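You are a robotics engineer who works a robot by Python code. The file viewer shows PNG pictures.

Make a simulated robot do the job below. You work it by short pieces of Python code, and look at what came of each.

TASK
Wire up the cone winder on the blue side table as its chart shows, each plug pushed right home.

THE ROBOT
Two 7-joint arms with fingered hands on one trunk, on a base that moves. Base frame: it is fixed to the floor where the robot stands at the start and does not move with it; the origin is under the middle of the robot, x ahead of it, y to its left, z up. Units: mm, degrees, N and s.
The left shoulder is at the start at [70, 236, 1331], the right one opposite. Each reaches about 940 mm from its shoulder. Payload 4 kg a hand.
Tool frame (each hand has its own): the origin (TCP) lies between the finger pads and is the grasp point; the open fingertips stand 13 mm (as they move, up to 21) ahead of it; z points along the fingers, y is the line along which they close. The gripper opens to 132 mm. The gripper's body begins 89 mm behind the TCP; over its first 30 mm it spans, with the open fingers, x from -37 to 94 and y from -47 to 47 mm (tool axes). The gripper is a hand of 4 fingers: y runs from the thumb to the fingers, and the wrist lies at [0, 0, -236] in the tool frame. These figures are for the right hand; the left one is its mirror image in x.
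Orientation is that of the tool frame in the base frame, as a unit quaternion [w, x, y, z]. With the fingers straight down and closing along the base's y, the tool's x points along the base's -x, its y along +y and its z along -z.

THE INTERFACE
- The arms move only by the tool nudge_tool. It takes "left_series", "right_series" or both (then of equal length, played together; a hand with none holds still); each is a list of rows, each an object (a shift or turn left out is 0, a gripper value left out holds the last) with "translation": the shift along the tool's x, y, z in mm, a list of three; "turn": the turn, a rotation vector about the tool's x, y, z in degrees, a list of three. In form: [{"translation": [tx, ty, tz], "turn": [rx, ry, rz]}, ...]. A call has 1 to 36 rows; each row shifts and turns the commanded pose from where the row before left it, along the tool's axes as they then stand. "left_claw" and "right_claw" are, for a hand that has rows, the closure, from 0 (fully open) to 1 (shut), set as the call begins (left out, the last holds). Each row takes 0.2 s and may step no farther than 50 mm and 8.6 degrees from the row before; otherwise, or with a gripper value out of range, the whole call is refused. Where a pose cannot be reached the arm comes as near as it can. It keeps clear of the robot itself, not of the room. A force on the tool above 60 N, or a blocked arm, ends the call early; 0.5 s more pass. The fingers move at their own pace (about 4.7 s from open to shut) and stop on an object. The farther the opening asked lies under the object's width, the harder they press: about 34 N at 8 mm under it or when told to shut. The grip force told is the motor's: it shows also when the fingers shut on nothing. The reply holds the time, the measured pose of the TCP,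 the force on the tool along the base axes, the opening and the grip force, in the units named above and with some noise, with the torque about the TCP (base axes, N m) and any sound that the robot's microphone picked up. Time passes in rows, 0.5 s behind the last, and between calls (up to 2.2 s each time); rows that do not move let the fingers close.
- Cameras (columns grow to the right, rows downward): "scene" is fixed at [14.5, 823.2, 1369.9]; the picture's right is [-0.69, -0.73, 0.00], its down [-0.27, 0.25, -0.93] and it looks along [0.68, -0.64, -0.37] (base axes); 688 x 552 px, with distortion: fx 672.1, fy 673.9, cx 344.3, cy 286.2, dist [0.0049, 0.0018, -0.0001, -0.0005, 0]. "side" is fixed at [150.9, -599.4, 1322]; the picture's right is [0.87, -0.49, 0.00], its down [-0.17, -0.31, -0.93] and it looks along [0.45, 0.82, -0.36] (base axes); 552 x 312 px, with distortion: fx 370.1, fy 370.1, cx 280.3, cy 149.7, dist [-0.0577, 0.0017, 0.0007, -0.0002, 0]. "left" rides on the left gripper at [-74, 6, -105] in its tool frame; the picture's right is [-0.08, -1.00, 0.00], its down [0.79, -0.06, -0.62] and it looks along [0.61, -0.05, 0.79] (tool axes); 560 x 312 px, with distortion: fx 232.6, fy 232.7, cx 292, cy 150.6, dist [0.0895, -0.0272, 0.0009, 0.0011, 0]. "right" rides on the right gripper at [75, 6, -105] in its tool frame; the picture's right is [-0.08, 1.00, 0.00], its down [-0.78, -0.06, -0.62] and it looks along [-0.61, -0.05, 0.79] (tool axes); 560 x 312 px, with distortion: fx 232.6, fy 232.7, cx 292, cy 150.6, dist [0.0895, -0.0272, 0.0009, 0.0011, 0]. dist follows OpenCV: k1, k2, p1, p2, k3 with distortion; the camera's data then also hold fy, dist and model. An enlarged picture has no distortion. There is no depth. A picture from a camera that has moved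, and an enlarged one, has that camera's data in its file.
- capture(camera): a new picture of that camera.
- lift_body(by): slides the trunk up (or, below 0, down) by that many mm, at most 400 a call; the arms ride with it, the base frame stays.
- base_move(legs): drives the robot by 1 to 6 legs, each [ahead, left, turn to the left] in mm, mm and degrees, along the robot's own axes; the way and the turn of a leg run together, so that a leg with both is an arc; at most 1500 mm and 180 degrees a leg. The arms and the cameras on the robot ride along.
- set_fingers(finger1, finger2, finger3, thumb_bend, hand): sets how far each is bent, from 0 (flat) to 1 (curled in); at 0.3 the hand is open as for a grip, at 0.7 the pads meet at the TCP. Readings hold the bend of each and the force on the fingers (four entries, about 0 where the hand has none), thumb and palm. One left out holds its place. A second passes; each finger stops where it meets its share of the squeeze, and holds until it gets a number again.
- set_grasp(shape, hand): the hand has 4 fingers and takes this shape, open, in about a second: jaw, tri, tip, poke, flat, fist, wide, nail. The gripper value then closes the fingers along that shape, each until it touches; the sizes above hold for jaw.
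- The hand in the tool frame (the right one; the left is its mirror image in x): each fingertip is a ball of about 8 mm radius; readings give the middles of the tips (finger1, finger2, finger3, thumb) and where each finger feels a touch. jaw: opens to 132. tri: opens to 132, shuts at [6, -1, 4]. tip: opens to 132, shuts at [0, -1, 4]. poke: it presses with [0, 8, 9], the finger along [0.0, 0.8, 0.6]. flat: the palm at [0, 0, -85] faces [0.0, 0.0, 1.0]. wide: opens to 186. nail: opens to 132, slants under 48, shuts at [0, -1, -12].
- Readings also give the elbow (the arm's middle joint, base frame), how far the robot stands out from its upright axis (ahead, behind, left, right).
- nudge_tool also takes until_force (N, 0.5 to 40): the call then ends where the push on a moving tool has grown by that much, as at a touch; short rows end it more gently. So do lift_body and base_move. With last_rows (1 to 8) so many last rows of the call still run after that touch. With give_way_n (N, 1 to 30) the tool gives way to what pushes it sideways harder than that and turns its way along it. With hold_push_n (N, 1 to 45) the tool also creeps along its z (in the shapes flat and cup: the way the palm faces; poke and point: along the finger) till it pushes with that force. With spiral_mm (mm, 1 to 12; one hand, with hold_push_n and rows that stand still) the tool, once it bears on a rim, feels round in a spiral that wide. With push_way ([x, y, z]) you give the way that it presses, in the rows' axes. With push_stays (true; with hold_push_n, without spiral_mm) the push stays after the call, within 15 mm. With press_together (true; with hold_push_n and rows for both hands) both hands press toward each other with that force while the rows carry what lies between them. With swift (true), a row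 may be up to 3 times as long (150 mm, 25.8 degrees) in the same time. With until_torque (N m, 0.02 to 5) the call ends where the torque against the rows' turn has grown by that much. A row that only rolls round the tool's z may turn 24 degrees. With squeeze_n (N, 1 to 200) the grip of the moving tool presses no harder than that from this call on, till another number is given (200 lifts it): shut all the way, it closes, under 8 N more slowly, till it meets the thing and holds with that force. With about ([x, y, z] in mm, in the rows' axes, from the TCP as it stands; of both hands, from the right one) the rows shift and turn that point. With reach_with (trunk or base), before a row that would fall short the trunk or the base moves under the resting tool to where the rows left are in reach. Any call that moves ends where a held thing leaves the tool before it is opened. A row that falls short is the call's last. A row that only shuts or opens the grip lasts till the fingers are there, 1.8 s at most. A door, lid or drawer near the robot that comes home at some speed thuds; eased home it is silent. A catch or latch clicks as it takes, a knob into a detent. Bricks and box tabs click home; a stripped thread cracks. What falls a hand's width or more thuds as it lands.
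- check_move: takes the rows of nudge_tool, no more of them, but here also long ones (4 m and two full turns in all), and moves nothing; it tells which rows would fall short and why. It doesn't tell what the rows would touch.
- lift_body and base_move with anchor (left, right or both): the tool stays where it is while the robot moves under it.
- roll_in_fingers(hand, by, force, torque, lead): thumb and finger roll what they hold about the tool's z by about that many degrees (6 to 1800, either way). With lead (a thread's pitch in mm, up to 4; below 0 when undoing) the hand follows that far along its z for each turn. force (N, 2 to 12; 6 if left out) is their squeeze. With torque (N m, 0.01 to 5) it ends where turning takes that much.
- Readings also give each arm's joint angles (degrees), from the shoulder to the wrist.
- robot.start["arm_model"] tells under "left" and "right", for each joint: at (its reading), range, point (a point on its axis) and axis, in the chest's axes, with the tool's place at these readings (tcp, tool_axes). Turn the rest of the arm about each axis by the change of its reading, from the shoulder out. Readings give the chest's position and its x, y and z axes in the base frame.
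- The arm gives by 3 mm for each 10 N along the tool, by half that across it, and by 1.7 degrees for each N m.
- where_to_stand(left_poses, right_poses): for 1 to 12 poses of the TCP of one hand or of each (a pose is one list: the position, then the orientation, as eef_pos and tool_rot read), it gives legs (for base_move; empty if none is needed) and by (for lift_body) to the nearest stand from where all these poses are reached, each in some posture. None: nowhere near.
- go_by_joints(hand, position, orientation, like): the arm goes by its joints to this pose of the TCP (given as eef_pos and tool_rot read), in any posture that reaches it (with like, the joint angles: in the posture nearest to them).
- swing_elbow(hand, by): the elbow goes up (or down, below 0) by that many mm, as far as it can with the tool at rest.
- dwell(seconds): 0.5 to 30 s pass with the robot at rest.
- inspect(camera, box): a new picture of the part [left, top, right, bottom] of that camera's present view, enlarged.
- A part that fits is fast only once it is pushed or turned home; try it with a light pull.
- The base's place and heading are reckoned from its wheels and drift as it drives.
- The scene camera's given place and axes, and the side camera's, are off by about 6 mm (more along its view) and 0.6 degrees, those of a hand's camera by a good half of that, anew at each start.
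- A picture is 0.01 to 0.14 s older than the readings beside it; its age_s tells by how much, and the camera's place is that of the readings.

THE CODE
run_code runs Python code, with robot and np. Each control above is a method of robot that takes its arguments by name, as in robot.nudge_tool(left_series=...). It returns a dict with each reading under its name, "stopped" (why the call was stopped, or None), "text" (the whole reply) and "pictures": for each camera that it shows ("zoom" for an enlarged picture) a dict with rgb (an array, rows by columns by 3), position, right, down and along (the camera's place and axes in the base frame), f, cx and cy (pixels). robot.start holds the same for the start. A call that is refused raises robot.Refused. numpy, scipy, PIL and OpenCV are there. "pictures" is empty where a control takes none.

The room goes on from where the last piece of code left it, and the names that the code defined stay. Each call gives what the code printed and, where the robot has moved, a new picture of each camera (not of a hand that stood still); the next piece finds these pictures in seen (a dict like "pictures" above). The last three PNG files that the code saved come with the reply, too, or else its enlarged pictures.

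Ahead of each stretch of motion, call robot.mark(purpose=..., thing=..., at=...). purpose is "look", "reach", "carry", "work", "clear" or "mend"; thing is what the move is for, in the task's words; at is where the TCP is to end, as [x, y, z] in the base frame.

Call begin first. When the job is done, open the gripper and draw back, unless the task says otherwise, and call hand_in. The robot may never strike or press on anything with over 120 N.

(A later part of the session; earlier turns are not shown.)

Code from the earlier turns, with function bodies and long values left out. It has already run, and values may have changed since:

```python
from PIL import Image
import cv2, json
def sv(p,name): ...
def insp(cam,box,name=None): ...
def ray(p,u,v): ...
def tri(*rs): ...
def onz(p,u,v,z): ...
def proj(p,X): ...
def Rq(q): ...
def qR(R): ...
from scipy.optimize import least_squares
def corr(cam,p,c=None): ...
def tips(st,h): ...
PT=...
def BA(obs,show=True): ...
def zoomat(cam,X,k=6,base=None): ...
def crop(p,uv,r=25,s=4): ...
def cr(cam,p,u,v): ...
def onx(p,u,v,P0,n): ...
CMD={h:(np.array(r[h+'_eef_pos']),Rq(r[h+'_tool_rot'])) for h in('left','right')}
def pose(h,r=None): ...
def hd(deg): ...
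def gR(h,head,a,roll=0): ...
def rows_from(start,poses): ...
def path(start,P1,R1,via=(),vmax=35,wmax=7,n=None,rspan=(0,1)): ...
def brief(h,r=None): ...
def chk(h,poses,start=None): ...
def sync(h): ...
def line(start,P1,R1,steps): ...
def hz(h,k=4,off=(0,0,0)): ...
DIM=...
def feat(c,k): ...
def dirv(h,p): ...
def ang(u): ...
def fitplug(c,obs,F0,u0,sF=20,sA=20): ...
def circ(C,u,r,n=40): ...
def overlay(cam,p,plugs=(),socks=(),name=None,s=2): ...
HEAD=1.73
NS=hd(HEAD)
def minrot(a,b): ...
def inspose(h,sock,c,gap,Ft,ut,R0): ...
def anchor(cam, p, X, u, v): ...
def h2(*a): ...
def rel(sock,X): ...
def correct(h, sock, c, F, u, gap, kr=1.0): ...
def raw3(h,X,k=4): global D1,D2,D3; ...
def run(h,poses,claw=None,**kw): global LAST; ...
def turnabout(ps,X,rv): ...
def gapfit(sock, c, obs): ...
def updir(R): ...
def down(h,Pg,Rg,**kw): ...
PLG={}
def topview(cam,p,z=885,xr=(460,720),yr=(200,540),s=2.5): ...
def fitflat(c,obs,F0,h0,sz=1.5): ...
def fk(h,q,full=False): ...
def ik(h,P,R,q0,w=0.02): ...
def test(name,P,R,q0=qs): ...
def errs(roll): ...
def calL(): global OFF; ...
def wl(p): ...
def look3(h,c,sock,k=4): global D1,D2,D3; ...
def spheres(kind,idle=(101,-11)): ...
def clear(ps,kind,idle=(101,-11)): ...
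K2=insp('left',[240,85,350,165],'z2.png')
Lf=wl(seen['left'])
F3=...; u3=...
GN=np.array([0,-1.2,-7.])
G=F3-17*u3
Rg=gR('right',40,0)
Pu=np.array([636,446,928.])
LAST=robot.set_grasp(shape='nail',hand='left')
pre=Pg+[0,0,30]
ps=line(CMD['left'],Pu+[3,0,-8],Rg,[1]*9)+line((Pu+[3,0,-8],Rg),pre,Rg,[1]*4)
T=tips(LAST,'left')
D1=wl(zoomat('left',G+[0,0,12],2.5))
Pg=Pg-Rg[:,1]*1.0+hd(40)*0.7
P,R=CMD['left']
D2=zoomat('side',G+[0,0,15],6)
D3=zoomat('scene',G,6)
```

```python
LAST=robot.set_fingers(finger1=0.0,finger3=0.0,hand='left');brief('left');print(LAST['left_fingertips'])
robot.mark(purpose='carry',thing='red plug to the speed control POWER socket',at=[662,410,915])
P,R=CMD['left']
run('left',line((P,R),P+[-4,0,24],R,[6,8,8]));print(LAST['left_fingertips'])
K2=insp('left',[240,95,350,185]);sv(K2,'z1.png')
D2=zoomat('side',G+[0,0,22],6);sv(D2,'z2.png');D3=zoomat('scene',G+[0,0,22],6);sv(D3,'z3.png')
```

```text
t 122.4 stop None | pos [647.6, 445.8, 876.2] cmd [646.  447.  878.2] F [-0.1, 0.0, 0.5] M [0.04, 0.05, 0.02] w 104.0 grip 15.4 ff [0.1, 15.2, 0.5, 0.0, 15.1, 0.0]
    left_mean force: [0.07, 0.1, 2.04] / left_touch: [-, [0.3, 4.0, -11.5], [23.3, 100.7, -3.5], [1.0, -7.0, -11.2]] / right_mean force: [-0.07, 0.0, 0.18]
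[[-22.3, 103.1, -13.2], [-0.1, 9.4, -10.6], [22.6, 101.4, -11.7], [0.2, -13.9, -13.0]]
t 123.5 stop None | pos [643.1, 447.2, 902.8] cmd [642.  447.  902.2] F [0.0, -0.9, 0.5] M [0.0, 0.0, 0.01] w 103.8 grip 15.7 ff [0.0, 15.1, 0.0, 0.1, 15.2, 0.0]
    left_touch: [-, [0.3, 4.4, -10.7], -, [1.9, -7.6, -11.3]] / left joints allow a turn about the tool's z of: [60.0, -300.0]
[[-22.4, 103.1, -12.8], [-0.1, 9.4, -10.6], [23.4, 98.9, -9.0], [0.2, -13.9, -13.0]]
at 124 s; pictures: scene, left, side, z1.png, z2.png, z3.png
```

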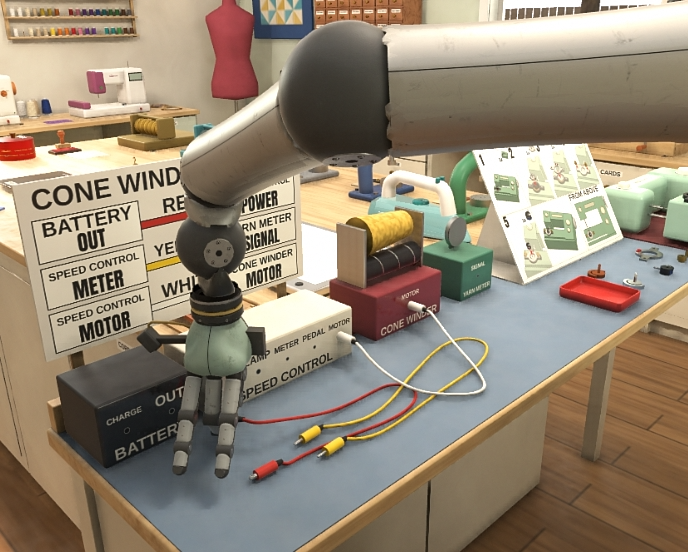

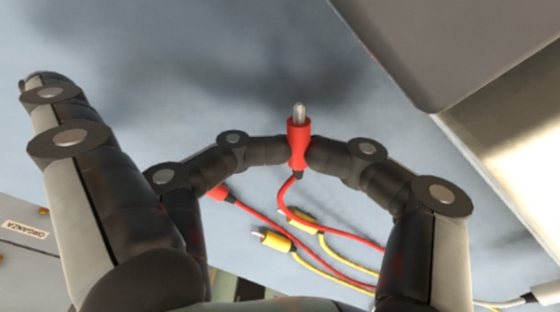

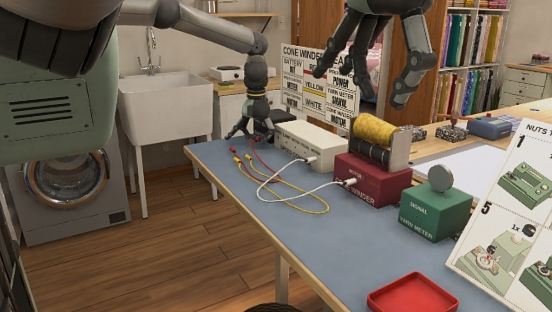

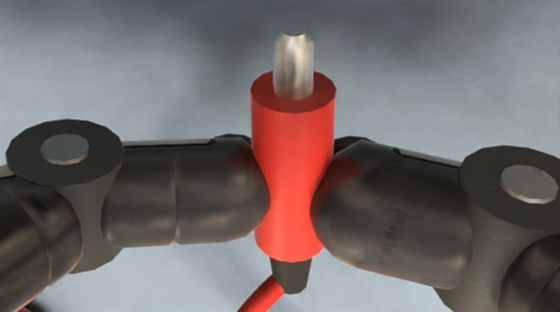

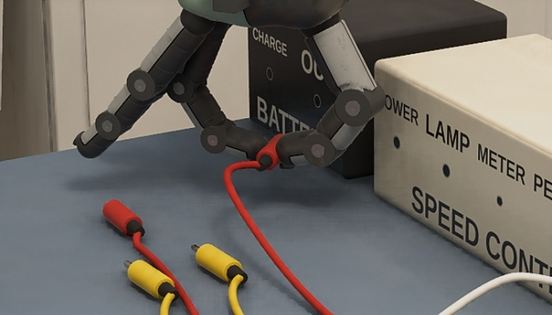

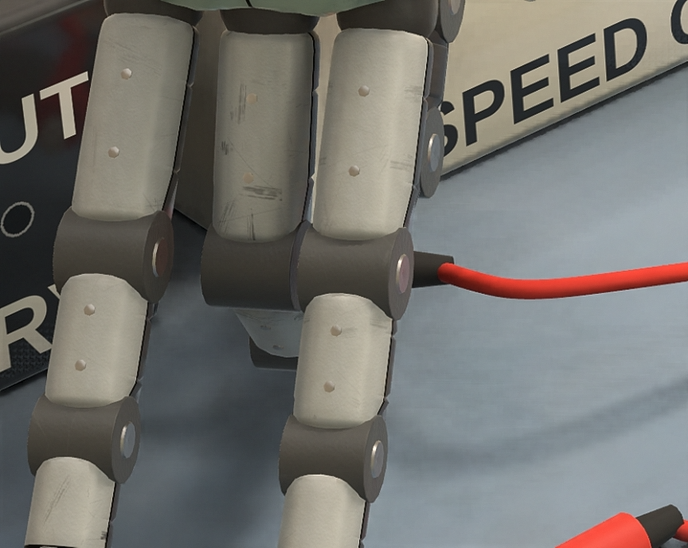

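```python
def fitplug(c,obs,F0,u0,sF=20,sA=20):
    pc=[corr(o[0],o[1]) for o in obs];a0=ang(u0)
    def res(x):
        u=dirv(*x[3:]);r=[]
        for p,o in zip(pc,obs):
            if o[2] in('fe','re'):
                C=x[:3]+feat(c,o[2][0])*u;uv=proj(p,circ(C,u,DIM[c]['r'],200));q=np.array(o[3:5]);j=np.linalg.norm(uv[:-1]-q,axis=1).argmin()
                t=uv[j+1]-uv[(j-1)%199];t/=np.linalg.norm(t);d=q-uv[j];r.append([(t[0]*d[1]-t[1]*d[0])/o[5]])
            else: r.append((proj(p,x[:3]+feat(c,o[2])*u)-o[3:5])/o[5])
        return np.concatenate(r+[(x[:3]-F0)/sF,(x[3:]-a0)/sA])
    s=least_squares(res,np.r_[F0,a0]);print('front',s.x[:3],'head,pitch',s.x[3:],'res',s.fun[:-5],'sd',np.sqrt(np.diag(np.linalg.inv(s.jac.T@s.jac))))
    return s.x[:3],dirv(*s.x[3:])
P,R=pose('left');k=wl(K2)
F,u=fitplug('R',[('left',k,'t',293,31,1),('left',k,'f',293,91,1),('left',k,'r',289.5,240,1.5),('left',k,'b',289,285,2),('left',k,'fe',293,112.5,.7),('left',k,'fe',270,73.5,.7),('left',k,'fe',316,73,.7),('left',k,'fe',250.5,91,.7),('left',k,'fe',335.5,93,.7),('left',k,'re',289,262,1),
('side',D2,'r',267.5,157,1),('scene',D3,'b',453,271,2)],P+OFF+R@[-17,-2,-9],hd(40))
Ft,ut=R.T@(F-OFF-P),R.T@u;print(Ft,ut*100)
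overlay('left',k,[('R',F,u)],name='z1.png')
for roll in(30,33,36,39):
    P1,R1=inspose('left','POWER','R',-9.5-1.5,Ft,ut,gR('right',HEAD,0,roll));P1=P1-OFF;print(roll,end=' ');clear([(P1,R1)],'nail',(103,-13))
```

```text
front [653.8 457.2 912.5] head,pitch [45.1 -1. ] res [ 0.4 -2.3 -0.1 -0.3  1.5 -0.5  1.1 -0.3 -0.9 -0.3  0.6 -0.3 -0.1 -2.3
 -3.1  2.8 -2.3  0.9] sd [0.1 0.2 0.3 0.3 0.4]
[-16.4   0.1  -8.5] [-99.6   8.9   1.7]
30 least clearance (np.float64(-0.4), 0, 'speed', [-3.0, 40.0, -16.0, 9.0])
33 least clearance (np.float64(-0.6), 0, 'speed', [-3.0, 40.0, -16.0, 9.0])
36 least clearance (np.float64(-0.6), 0, 'speed', [-3.0, 40.0, -16.0, 9.0])
39 least clearance (np.float64(-0.6), 0, 'speed', [-3.0, 40.0, -16.0, 9.0])
at 124 s; pictures: z1.png
```

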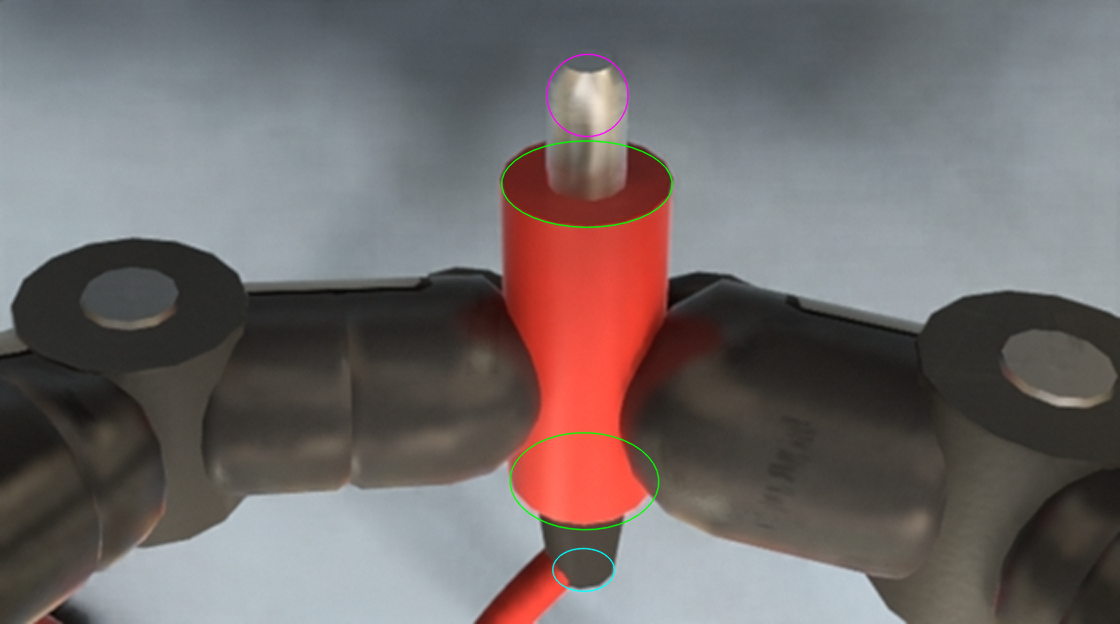

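```python
um=np.array([-1,0.055,0.012]);um/=np.linalg.norm(um)
R1=minrot(gR('right',HEAD,0,34)@um,NS)@gR('right',HEAD,0,34)
P1=PT['POWER']-NS*8-R1@(Ft+9.5*ut)-OFF
P0=CMD['left'][0]
ps=path(CMD['left'],P1,R1,via=[P0+[-4,-10,12],P1+[-22,3,5]],wmax=7,rspan=(0,.9))
clear(ps,'nail',(103,-13));clear([(P1+NS*17.5,R1)],'nail',(103,-13));chk('left',ps+[(P1+NS*26,R1)])
robot.mark(purpose='carry',thing='red plug to the speed control POWER socket',at=P1.round().tolist())
run('left',ps);print(LAST['left_joint angles'])
look3('left','R','POWER',3)
```

```text
least clearance (np.float64(6.9), 10, 'battery', [-23.0, 103.0, -13.0, 8.5])
least clearance (np.float64(2.2), 0, 'speed', [-3.0, 40.0, -16.0, 9.0])
every row is in reach
left fingertips at the last pose, as now bent (base frame): [[721.0, 489.0, 980.0], [695.0, 412.0, 928.0], [675.0, 489.0, 976.0], [694.0, 392.0, 916.0]]
t 126.6 stop None | pos [668.0, 410.9, 913.2] cmd [667.2 411.1 914.3] F [0.0, -0.2, -1.5] M [0.03, 0.03, 0.01] w 103.8 grip 15.1 ff [0.0, 14.9, 0.1, 0.0, 15.1, 0.0]
    left_touch: [-, [0.5, 4.0, -11.3], -, [1.4, -6.7, -12.2]] / left joints allow a turn about the tool's z of: [40.0, -310.0]
[91.5, 24.5, -127.5, 65.1, -80.1, -8.8, -138.0]
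expected front [682.7 405.3 921.2] [3.6 0.8]
at 127 s; pictures: scene, left, side, z1.png, z2.png, z3.png
```

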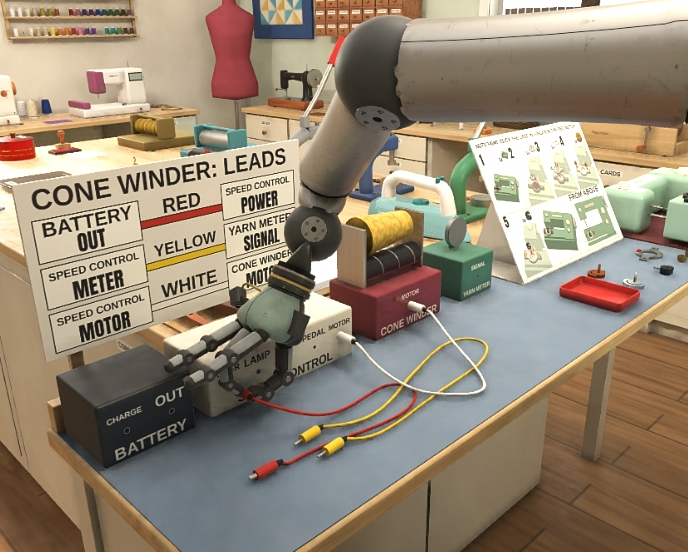

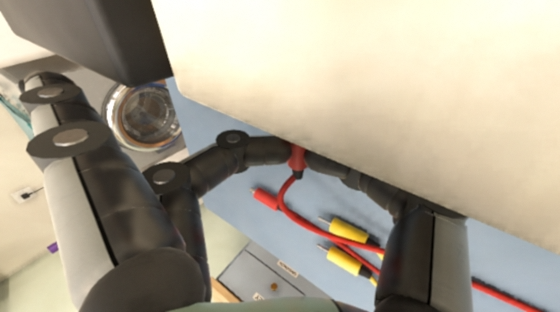

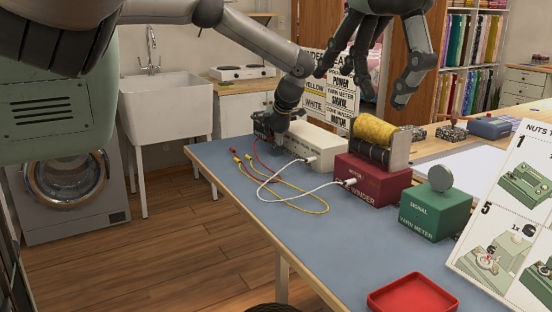

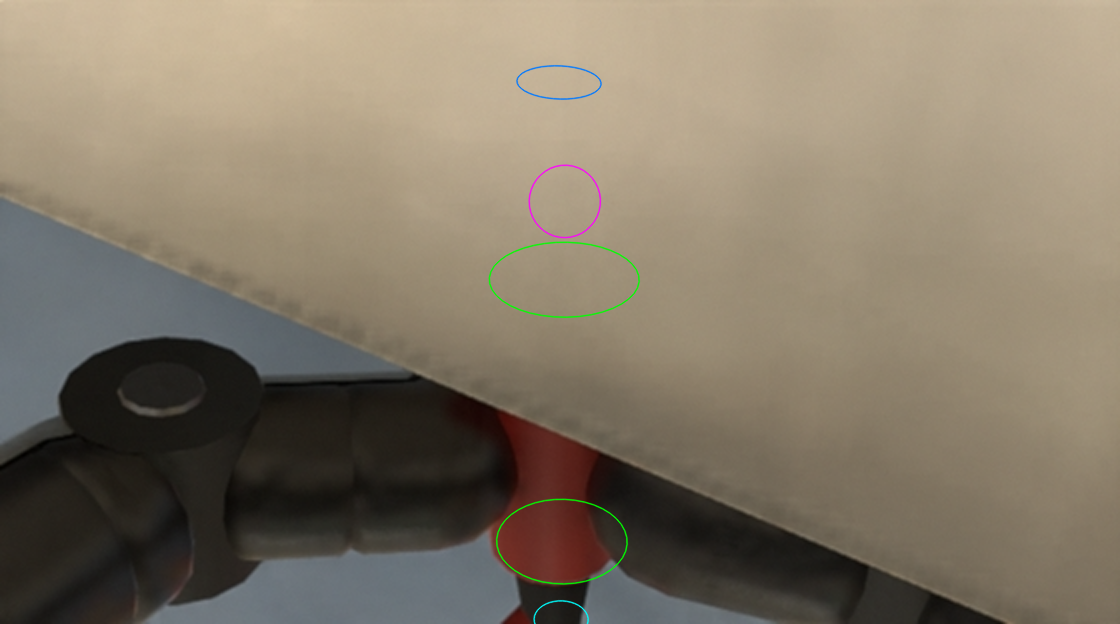

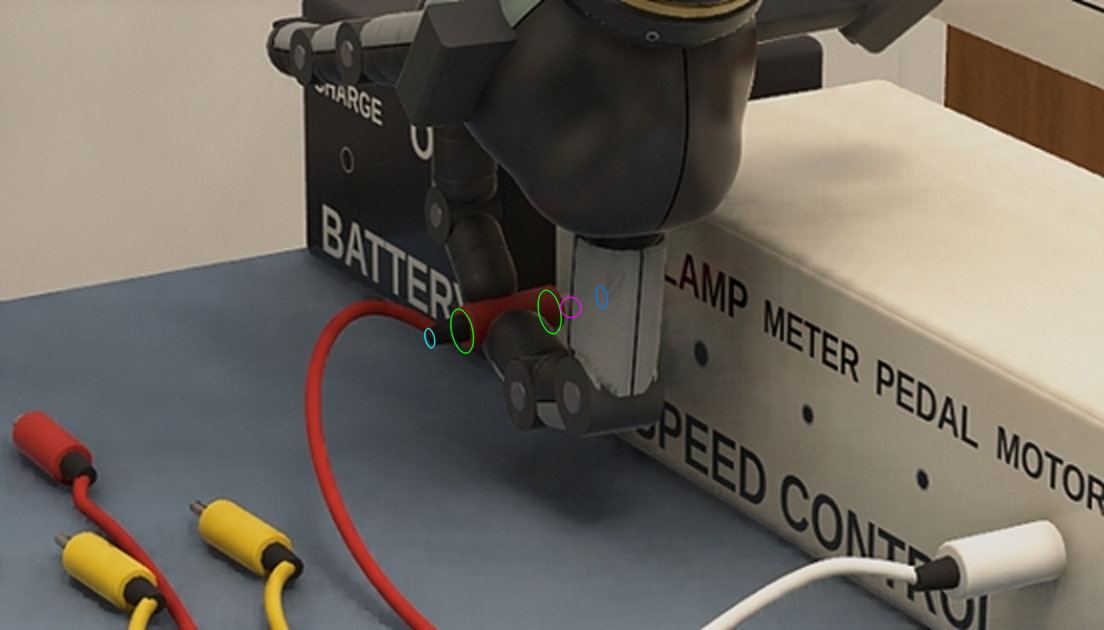

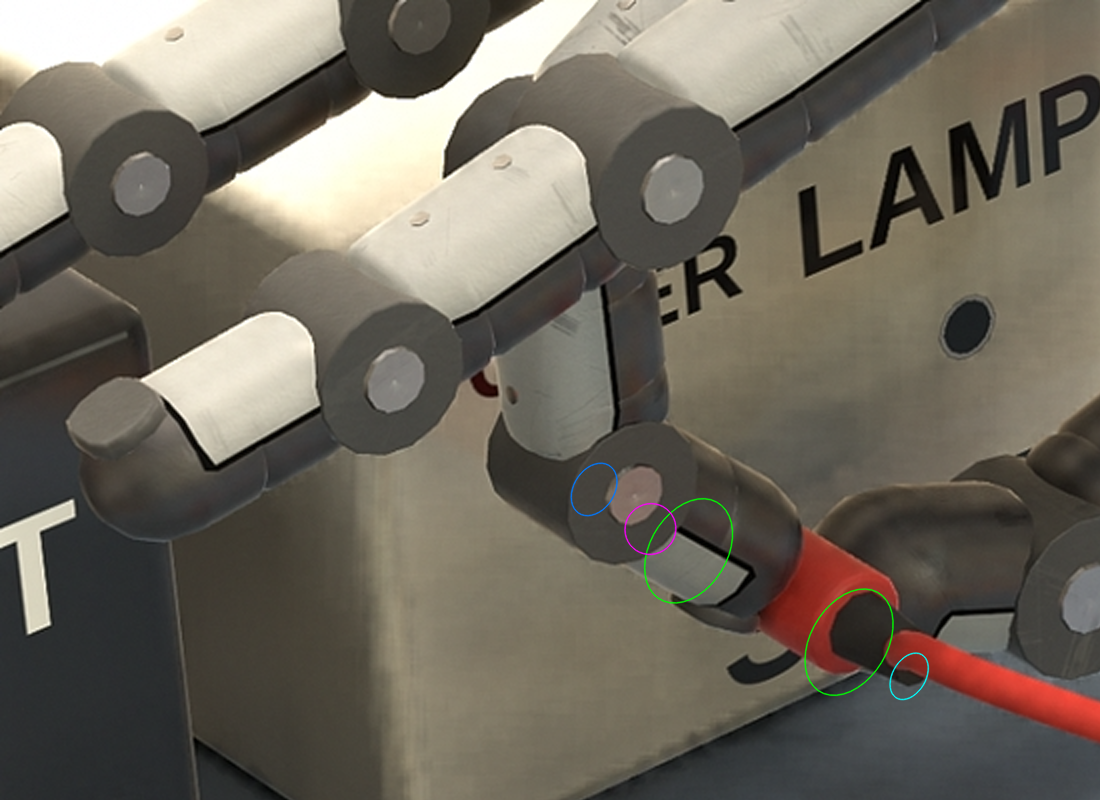

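```python
P,R=pose('left')
F,u=fitplug('R',[('side',D2,'r',*h2(462,324),1),('side',D2,'f',*h2(549,306),1),('side',D2,'b',*h2(432,331),1.5),('scene',D3,'r',*h2(857,620),1.2),('scene',D3,'b',*h2(914,655),1.5)],P+OFF+R@Ft,R@ut,sA=1.5)
print('tip rel',rel('POWER',F+u*9.5))
def bigview(cam,p,c,F,u,sock,r,s,gain=1.5):
    q=corr(cam,p);uv=proj(q,F-u*12)
    raw=crop(p,uv,r,s);ov=crop({'rgb':overlay(cam,p,[(c,F,u)],[(PT[sock],DIM[c]['pr']+.3)] if sock else [],s=s)},(uv+.5)*s-.5,r*s,1)
    h=raw.shape[0];im=np.hstack([raw,ov])[h//5:h*4//5]
    return (255*(im/255.)**(1/gain)).astype(np.uint8)
def fixedviews(c,F,u,sock,name='z2.png'):
    Image.fromarray(np.vstack([bigview('side',D2,c,F,u,sock,60,5),bigview('scene',D3,c,F,u,sock,150,2)])).save(name)
fixedviews('R',F,u,'POWER')
```

```text
front [682.4 404.3 923.3] head,pitch [3.5 0.5] res [ 0.2 -0.1  0.5 -0.3 -0.7 -0.1 -0.4  0.4  0.6 -0.2] sd [0.3 0.6 0.5 1.1 0.9]
tip rel [-7.4 -1.2  1. ]
at 127 s; pictures: z2.png
```

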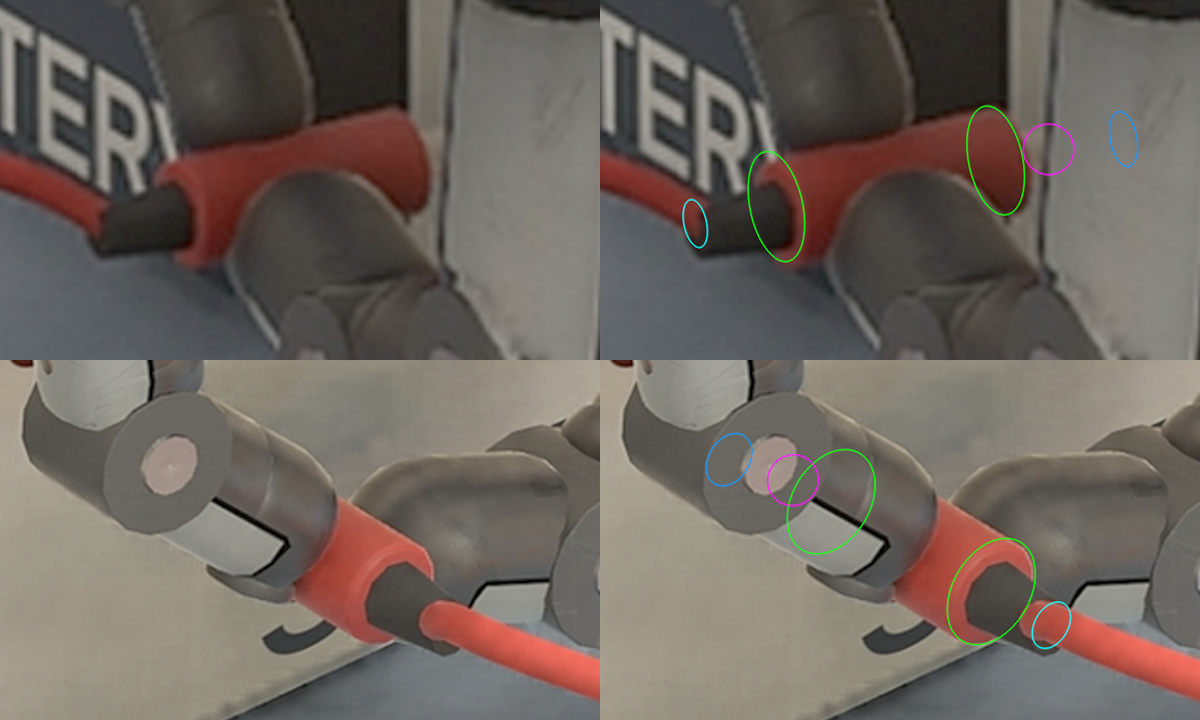

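```python
Ft,ut=R.T@(F-OFF-P),R.T@u
P1,R1=correct('left','POWER','R',F,u,3.0,kr=0)
robot.mark(purpose='work',thing='push the red plug into the speed control POWER socket',at=(P1+NS*12).round().tolist())
ps=line(CMD['left'],P1,R1,[1,1])+[(P1+NS*d,R1) for d in [1,2,3,4.5,6,7.5,9,10,11,12,13,14]]
run('left',ps,until_force=7)
def fixedlook(h,c,sock):
    global D2,D3,F,u
    P,R=pose(h);F=P+OFF+R@Ft;u=R@ut;D2=zoomat('side',F,6);D3=zoomat('scene',F,6);print('front rel by readings',rel(sock,F));fixedviews(c,F,u,sock)
fixedlook('left','R','POWER')
```

```text
t 129.5 stop stopped in row 12 (left hand): the force on the tool changed by as much as was asked; the commanded pose now lies on the row's line, as far along as the tool got | pos [680.6, 412.2, 911.3] cmd [679.8 412.7 913.3] F [-1.6, 0.4, -0.1] M [-0.02, -0.05, 0.01] w 103.3 grip 14.3 ff [0.0, 14.9, 0.0, 0.1, 14.5, 0.0]
    left_touch: [-, [-1.7, 4.3, -10.1], -, [0.7, -7.5, -11.7]] / left joints allow a turn about the tool's z of: [30.0, -310.0] / stopped in row 12 (left hand): the force on the tool changed by as much as was asked; the commanded pose now lies on the row's line, as far along as the tool got
front rel by readings [-4.3 -0.7 -1. ]
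at 130 s; pictures: scene, left, side, z2.png
```

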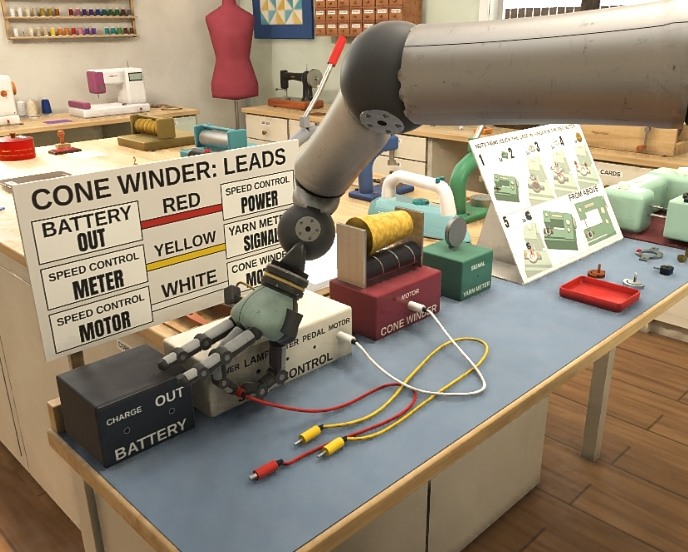

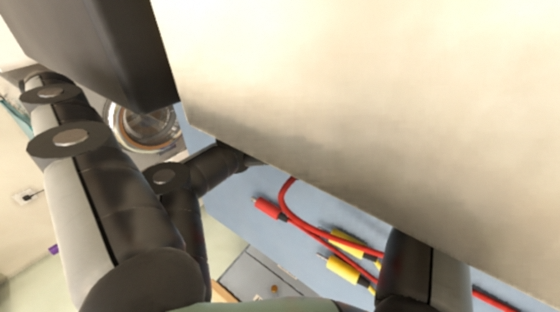

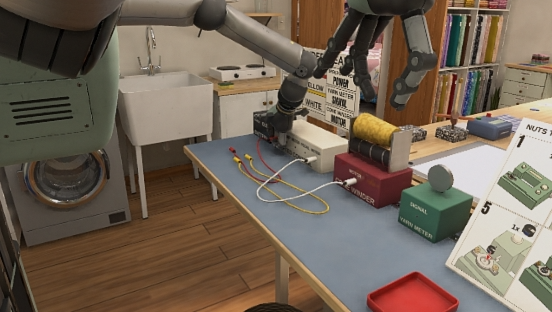

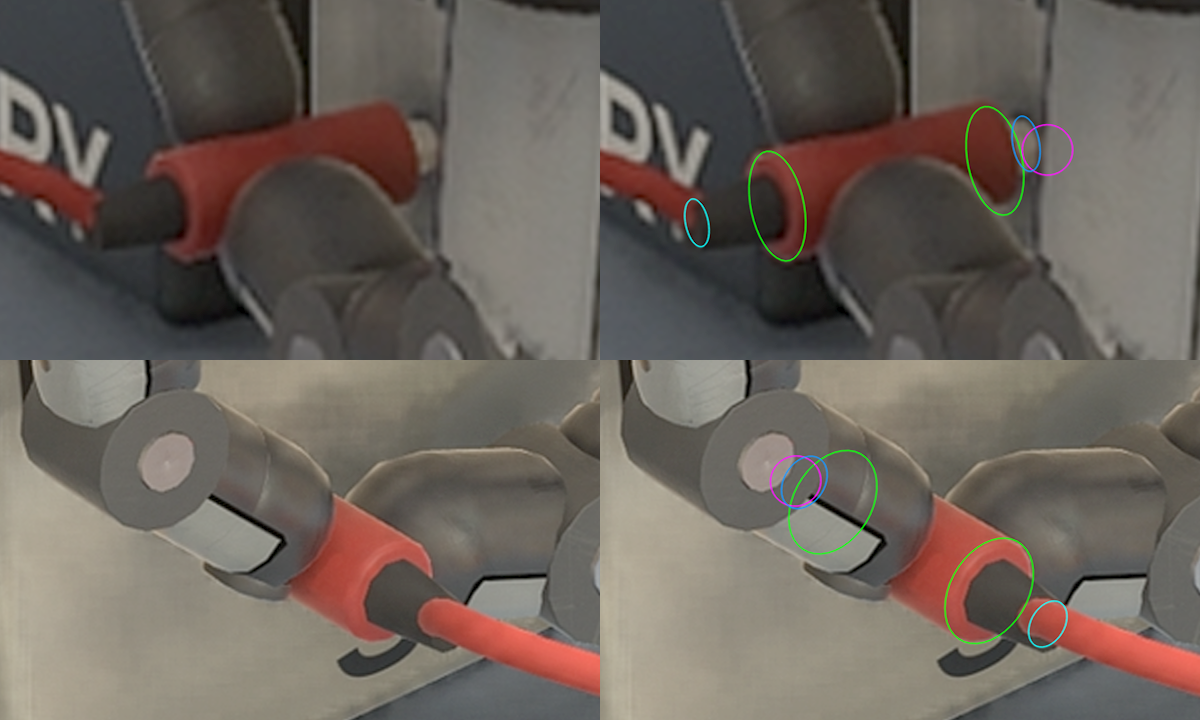

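```python
P,R=CMD['left']
run('left',[(P+NS*d,R) for d in [2,4,6,7,8,9,10,11,11]],until_force=17)
fixedlook('left','R','POWER')
```

```text
t 131.6 stop None | pos [685.3, 412.2, 913.4] cmd [690.8 413.  913.3] F [-12.3, -0.4, 1.9] M [-0.01, -0.08, -0.1] w 103.4 grip 15.7 ff [0.0, 16.4, 0.1, 0.1, 15.0, 0.1]
    left_touch: [-, [0.4, 3.2, -10.4], -, [0.9, -7.8, -12.0]] / left joints allow a turn about the tool's z of: [30.0, -320.0] / heard: snap
front rel by readings [ 0.4 -0.8  1. ]
at 132 s; pictures: scene, left, side, z2.png
```

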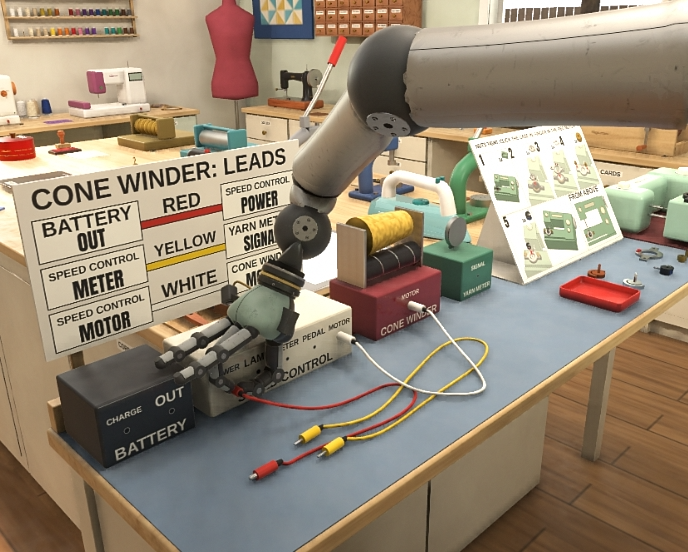

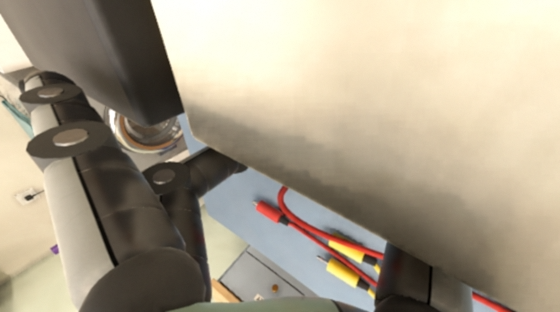

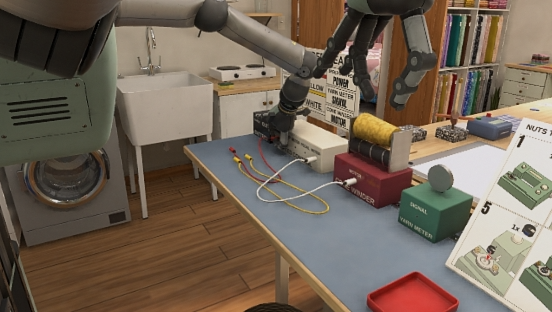

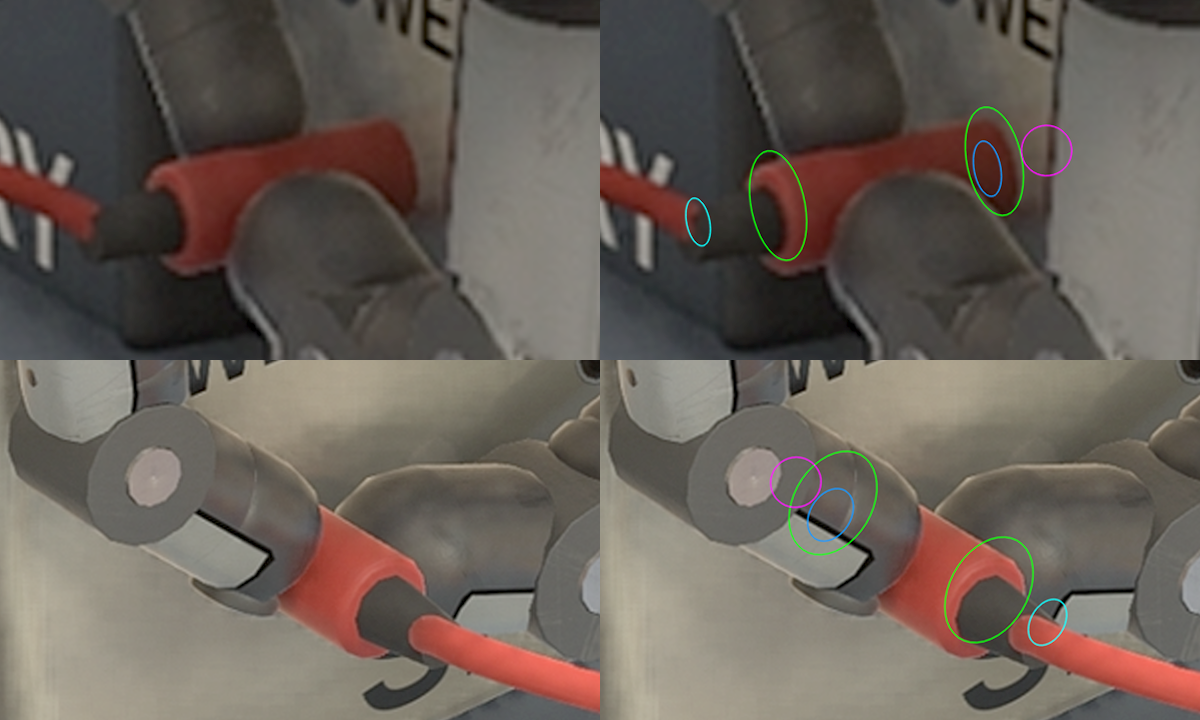

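```python
P,R=CMD['left']
robot.mark(purpose='work',thing='light pull on the seated red plug',at=(P-NS*8).round().tolist())
run('left',[(P-NS*d,R) for d in [4,7,8,8]])
fixedlook('left','R','POWER')
Tv=insp('scene',[190,360,440,520]);B2=zoomat('side',np.array([585,350,895.]),6)
Image.fromarray(topview('scene',Tv,z=884)).save('z1.png');Image.fromarray(topview('side',B2,z=884)).save('z3.png')
```

```text
t 132.6 stop None | pos [684.0, 412.0, 913.0] cmd [682.8 412.8 913.3] F [0.3, 2.3, 0.3] M [0.0, -0.02, 0.0] w 103.3 grip 15.2 ff [0.0, 16.0, 0.0, 0.1, 13.9, 0.1]
    left_touch: [-, [0.0, 5.7, -10.3], -, [0.5, -6.5, -12.0]] / left joints allow a turn about the tool's z of: [30.0, -310.0]
front rel by readings [-0.9 -0.9  0.7]
at 133 s; pictures: scene, side, z2.png, z1.png, z3.png
```

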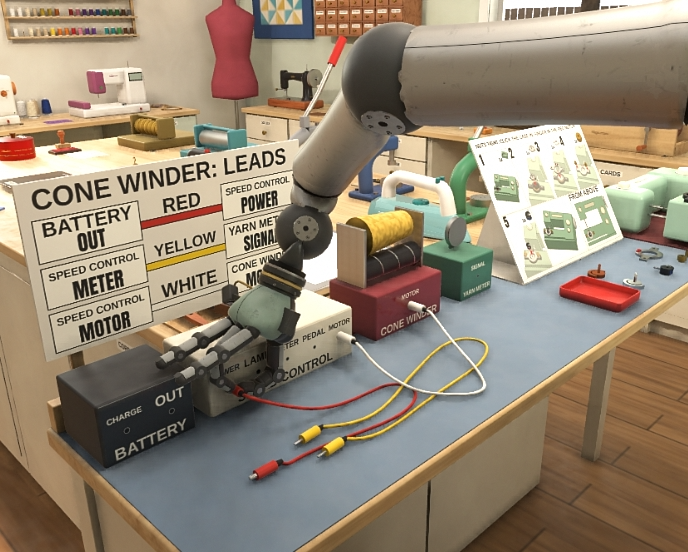

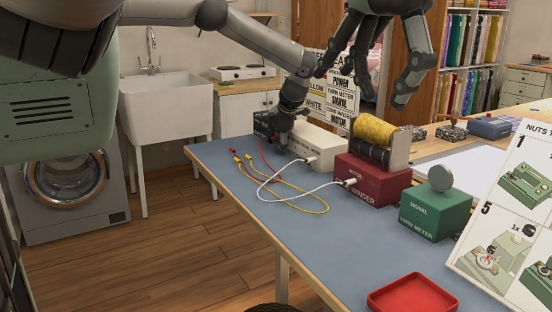

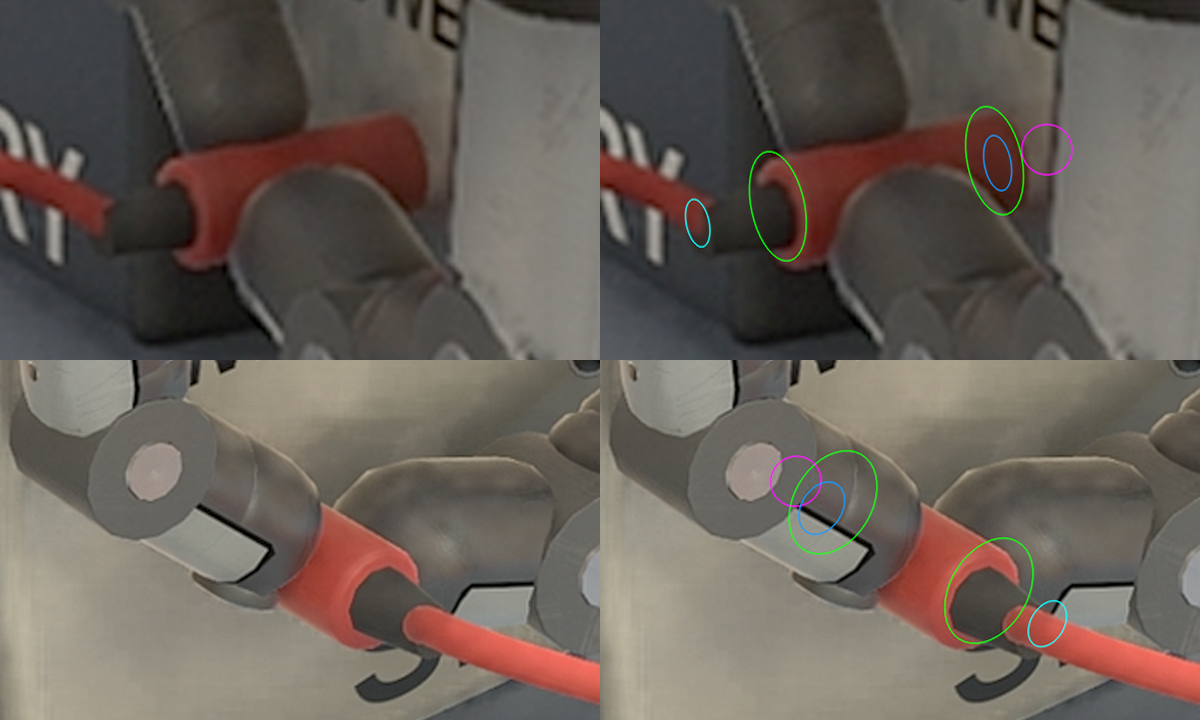

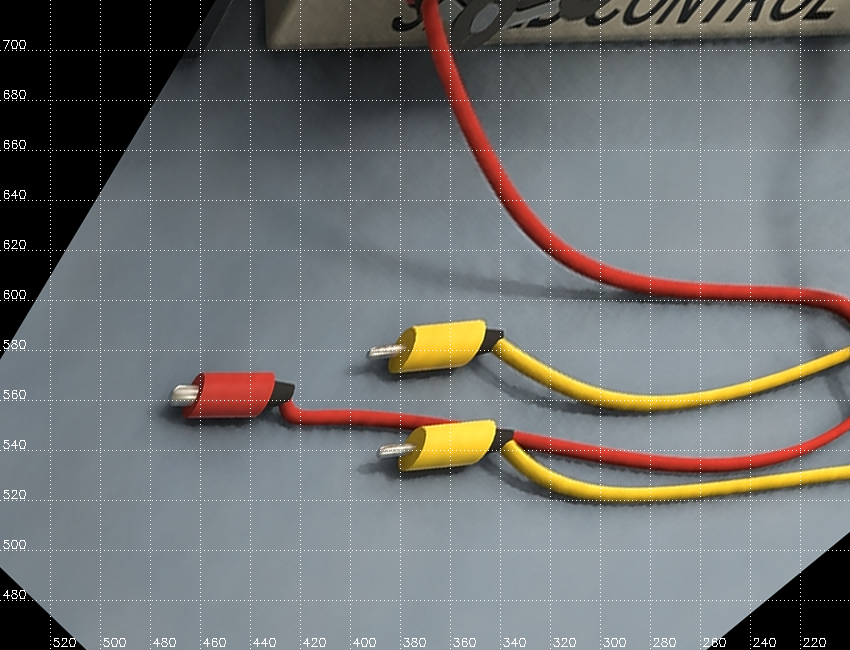

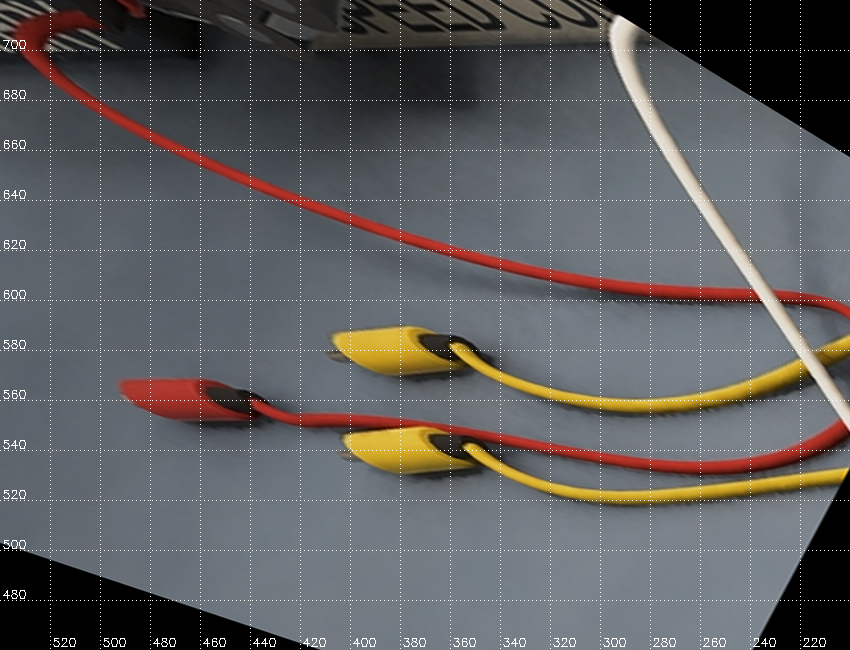

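```python
P,R=CMD['left']
run('left',[(P-NS*2.5,R)]*2)
A1=insp('scene',[220,405,370,495]);B2=zoomat('side',np.array([565,390,888.]),6)
DIM['Y'].update(L=27,r=6.0,pin=14)
PLG['Y1']=fitflat('Y',[('scene',A1,'s',346,242,1.5),('scene',A1,'f',376,226,1),('scene',A1,'b',470,167,2),('side',B2,'r',321,172,1),('side',B2,'b',328,178,1)],[574,384,889.],94,sz=.5)
PLG['Y2']=fitflat('Y',[('scene',A1,'s',454,300,1.5),('scene',A1,'f',484,282,1),('scene',A1,'b',578,220,2),('side',B2,'r',253,190,1),('side',B2,'b',260,196,1)],[534,380,889.],94,sz=.5)
F2,u2=PLG['Y1'];G=F2-17.5*u2;Rg=gR('right',92.5,0);Pg=G-OFF-Rg@GN;Pg[2]=877.5
Pa=P+NS*.5;Pc=Pa+updir(R)*26-NS*16
robot.mark(purpose='clear',thing='let go of the first red plug',at=Pc.round().tolist())
run('left',[(Pa,R)]*3,claw=0.83);print(LAST['left_fingertips'])
assert LAST['left_fingertips'][1][1]-LAST['left_fingertips'][3][1]>35
pre=Pg+Rg[:,1]*19+[0,0,20]
ps=line((Pa,R),Pc,R,[1,2,3])+path((Pc,R),pre,Rg,via=[Pc+[-50,-5,25],pre+[0,0,55]],wmax=7.5,rspan=(0.03,.9))
clear(ps,'nail');chk('left',ps+[(Pg+[14,0,0],Rg)])
robot.mark(purpose='reach',thing='first plug of the yellow lead',at=(Pg+[13,0,0]).round().tolist())
run('left',ps)
T=tips(LAST,'left');print(LAST['left_fingertips'],T+OFF,G)
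D1=wl(zoomat('left',G+[-5,0,8],2));overlay('left',D1,[('Y',*PLG['Y1']),('Y',*PLG['Y2'])],name='z1.png')
D2=zoomat('side',G+[0,0,25],6);Image.fromarray(cv2.resize(D2['rgb'].astype(np.uint8),None,fx=2,fy=2,interpolation=cv2.INTER_CUBIC)).save('z2.png')
```

```text
t 133.1 stop None | pos [683.6, 411.8, 913.1] cmd [680.3 412.7 913.3] F [5.3, 1.1, 0.2] M [0.0, 0.04, 0.06] w 103.3 grip 15.2 ff [0.0, 15.4, 0.0, 0.0, 14.2, 0.0]
    left_touch: [-, [0.0, 5.4, -9.9], -, [1.3, -6.5, -12.0]] / left joints allow a turn about the tool's z of: [30.0, -310.0]
front [573.4 384.1 889.5] head 95.7 res [-1.3  2.1  0.5 -1.2  0.4 -0.6 -1.5  0.3  1.4  0.5  0.6]
front [534.7 379.8 889.2] head 95.2 res [-1.3  1.7  0.6 -0.9  0.5 -0.4 -1.3 -0.3  1.3  0.2 -0.1]
t 134.2 stop None | pos [682.6, 413.9, 913.2] cmd [683.3 412.8 913.3] F [0.0, 0.6, 0.3] M [-0.02, 0.0, -0.02] w 17.9 grip 0.2 ff [0.1, 0.1, 0.0, 0.0, 0.0, 0.0]
    left_mean force: [1.01, -0.18, 0.04] / right_mean force: [0.05, -0.29, 0.39] / left joints allow a turn about the tool's z of: [30.0, -310.0]
[[-22.7, 102.2, -11.8], [0.0, 17.0, -11.1], [22.7, 97.6, -8.2], [-0.5, -20.3, -12.5]]
least clearance (np.float64(6.3), 0, 'speed', [-3.0, 40.0, -16.0, 9.0])
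every row is in reach
left fingertips at the last pose, as now bent (base frame): [[488.0, 386.0, 889.0], [573.0, 366.0, 888.0], [493.0, 340.0, 885.0], [610.0, 368.0, 890.0]]
t 139.2 stop None | pos [557.9, 367.5, 896.4] cmd [556.7 366.5 897.5] F [0.5, 0.2, 0.0] M [-0.01, 0.01, 0.01] w 22.5 grip 0.1 ff [0.0, 0.1, 0.0, 0.1, 0.0, 0.0]
    left joints allow a turn about the tool's z of: [130.0, -220.0]
[[-22.7, 102.2, -11.8], [-0.2, 19.2, -11.5], [22.1, 101.1, -10.8], [0.2, -21.3, -12.0]] [[453.1 385.1 909.9]
 [537.  366.3 909.2]
 [456.2 340.4 909.1]
 [577.5 367.6 909.5]] [575.2 366.7 889.5]
at 139 s; pictures: scene, left, side, z1.png, z2.png
```

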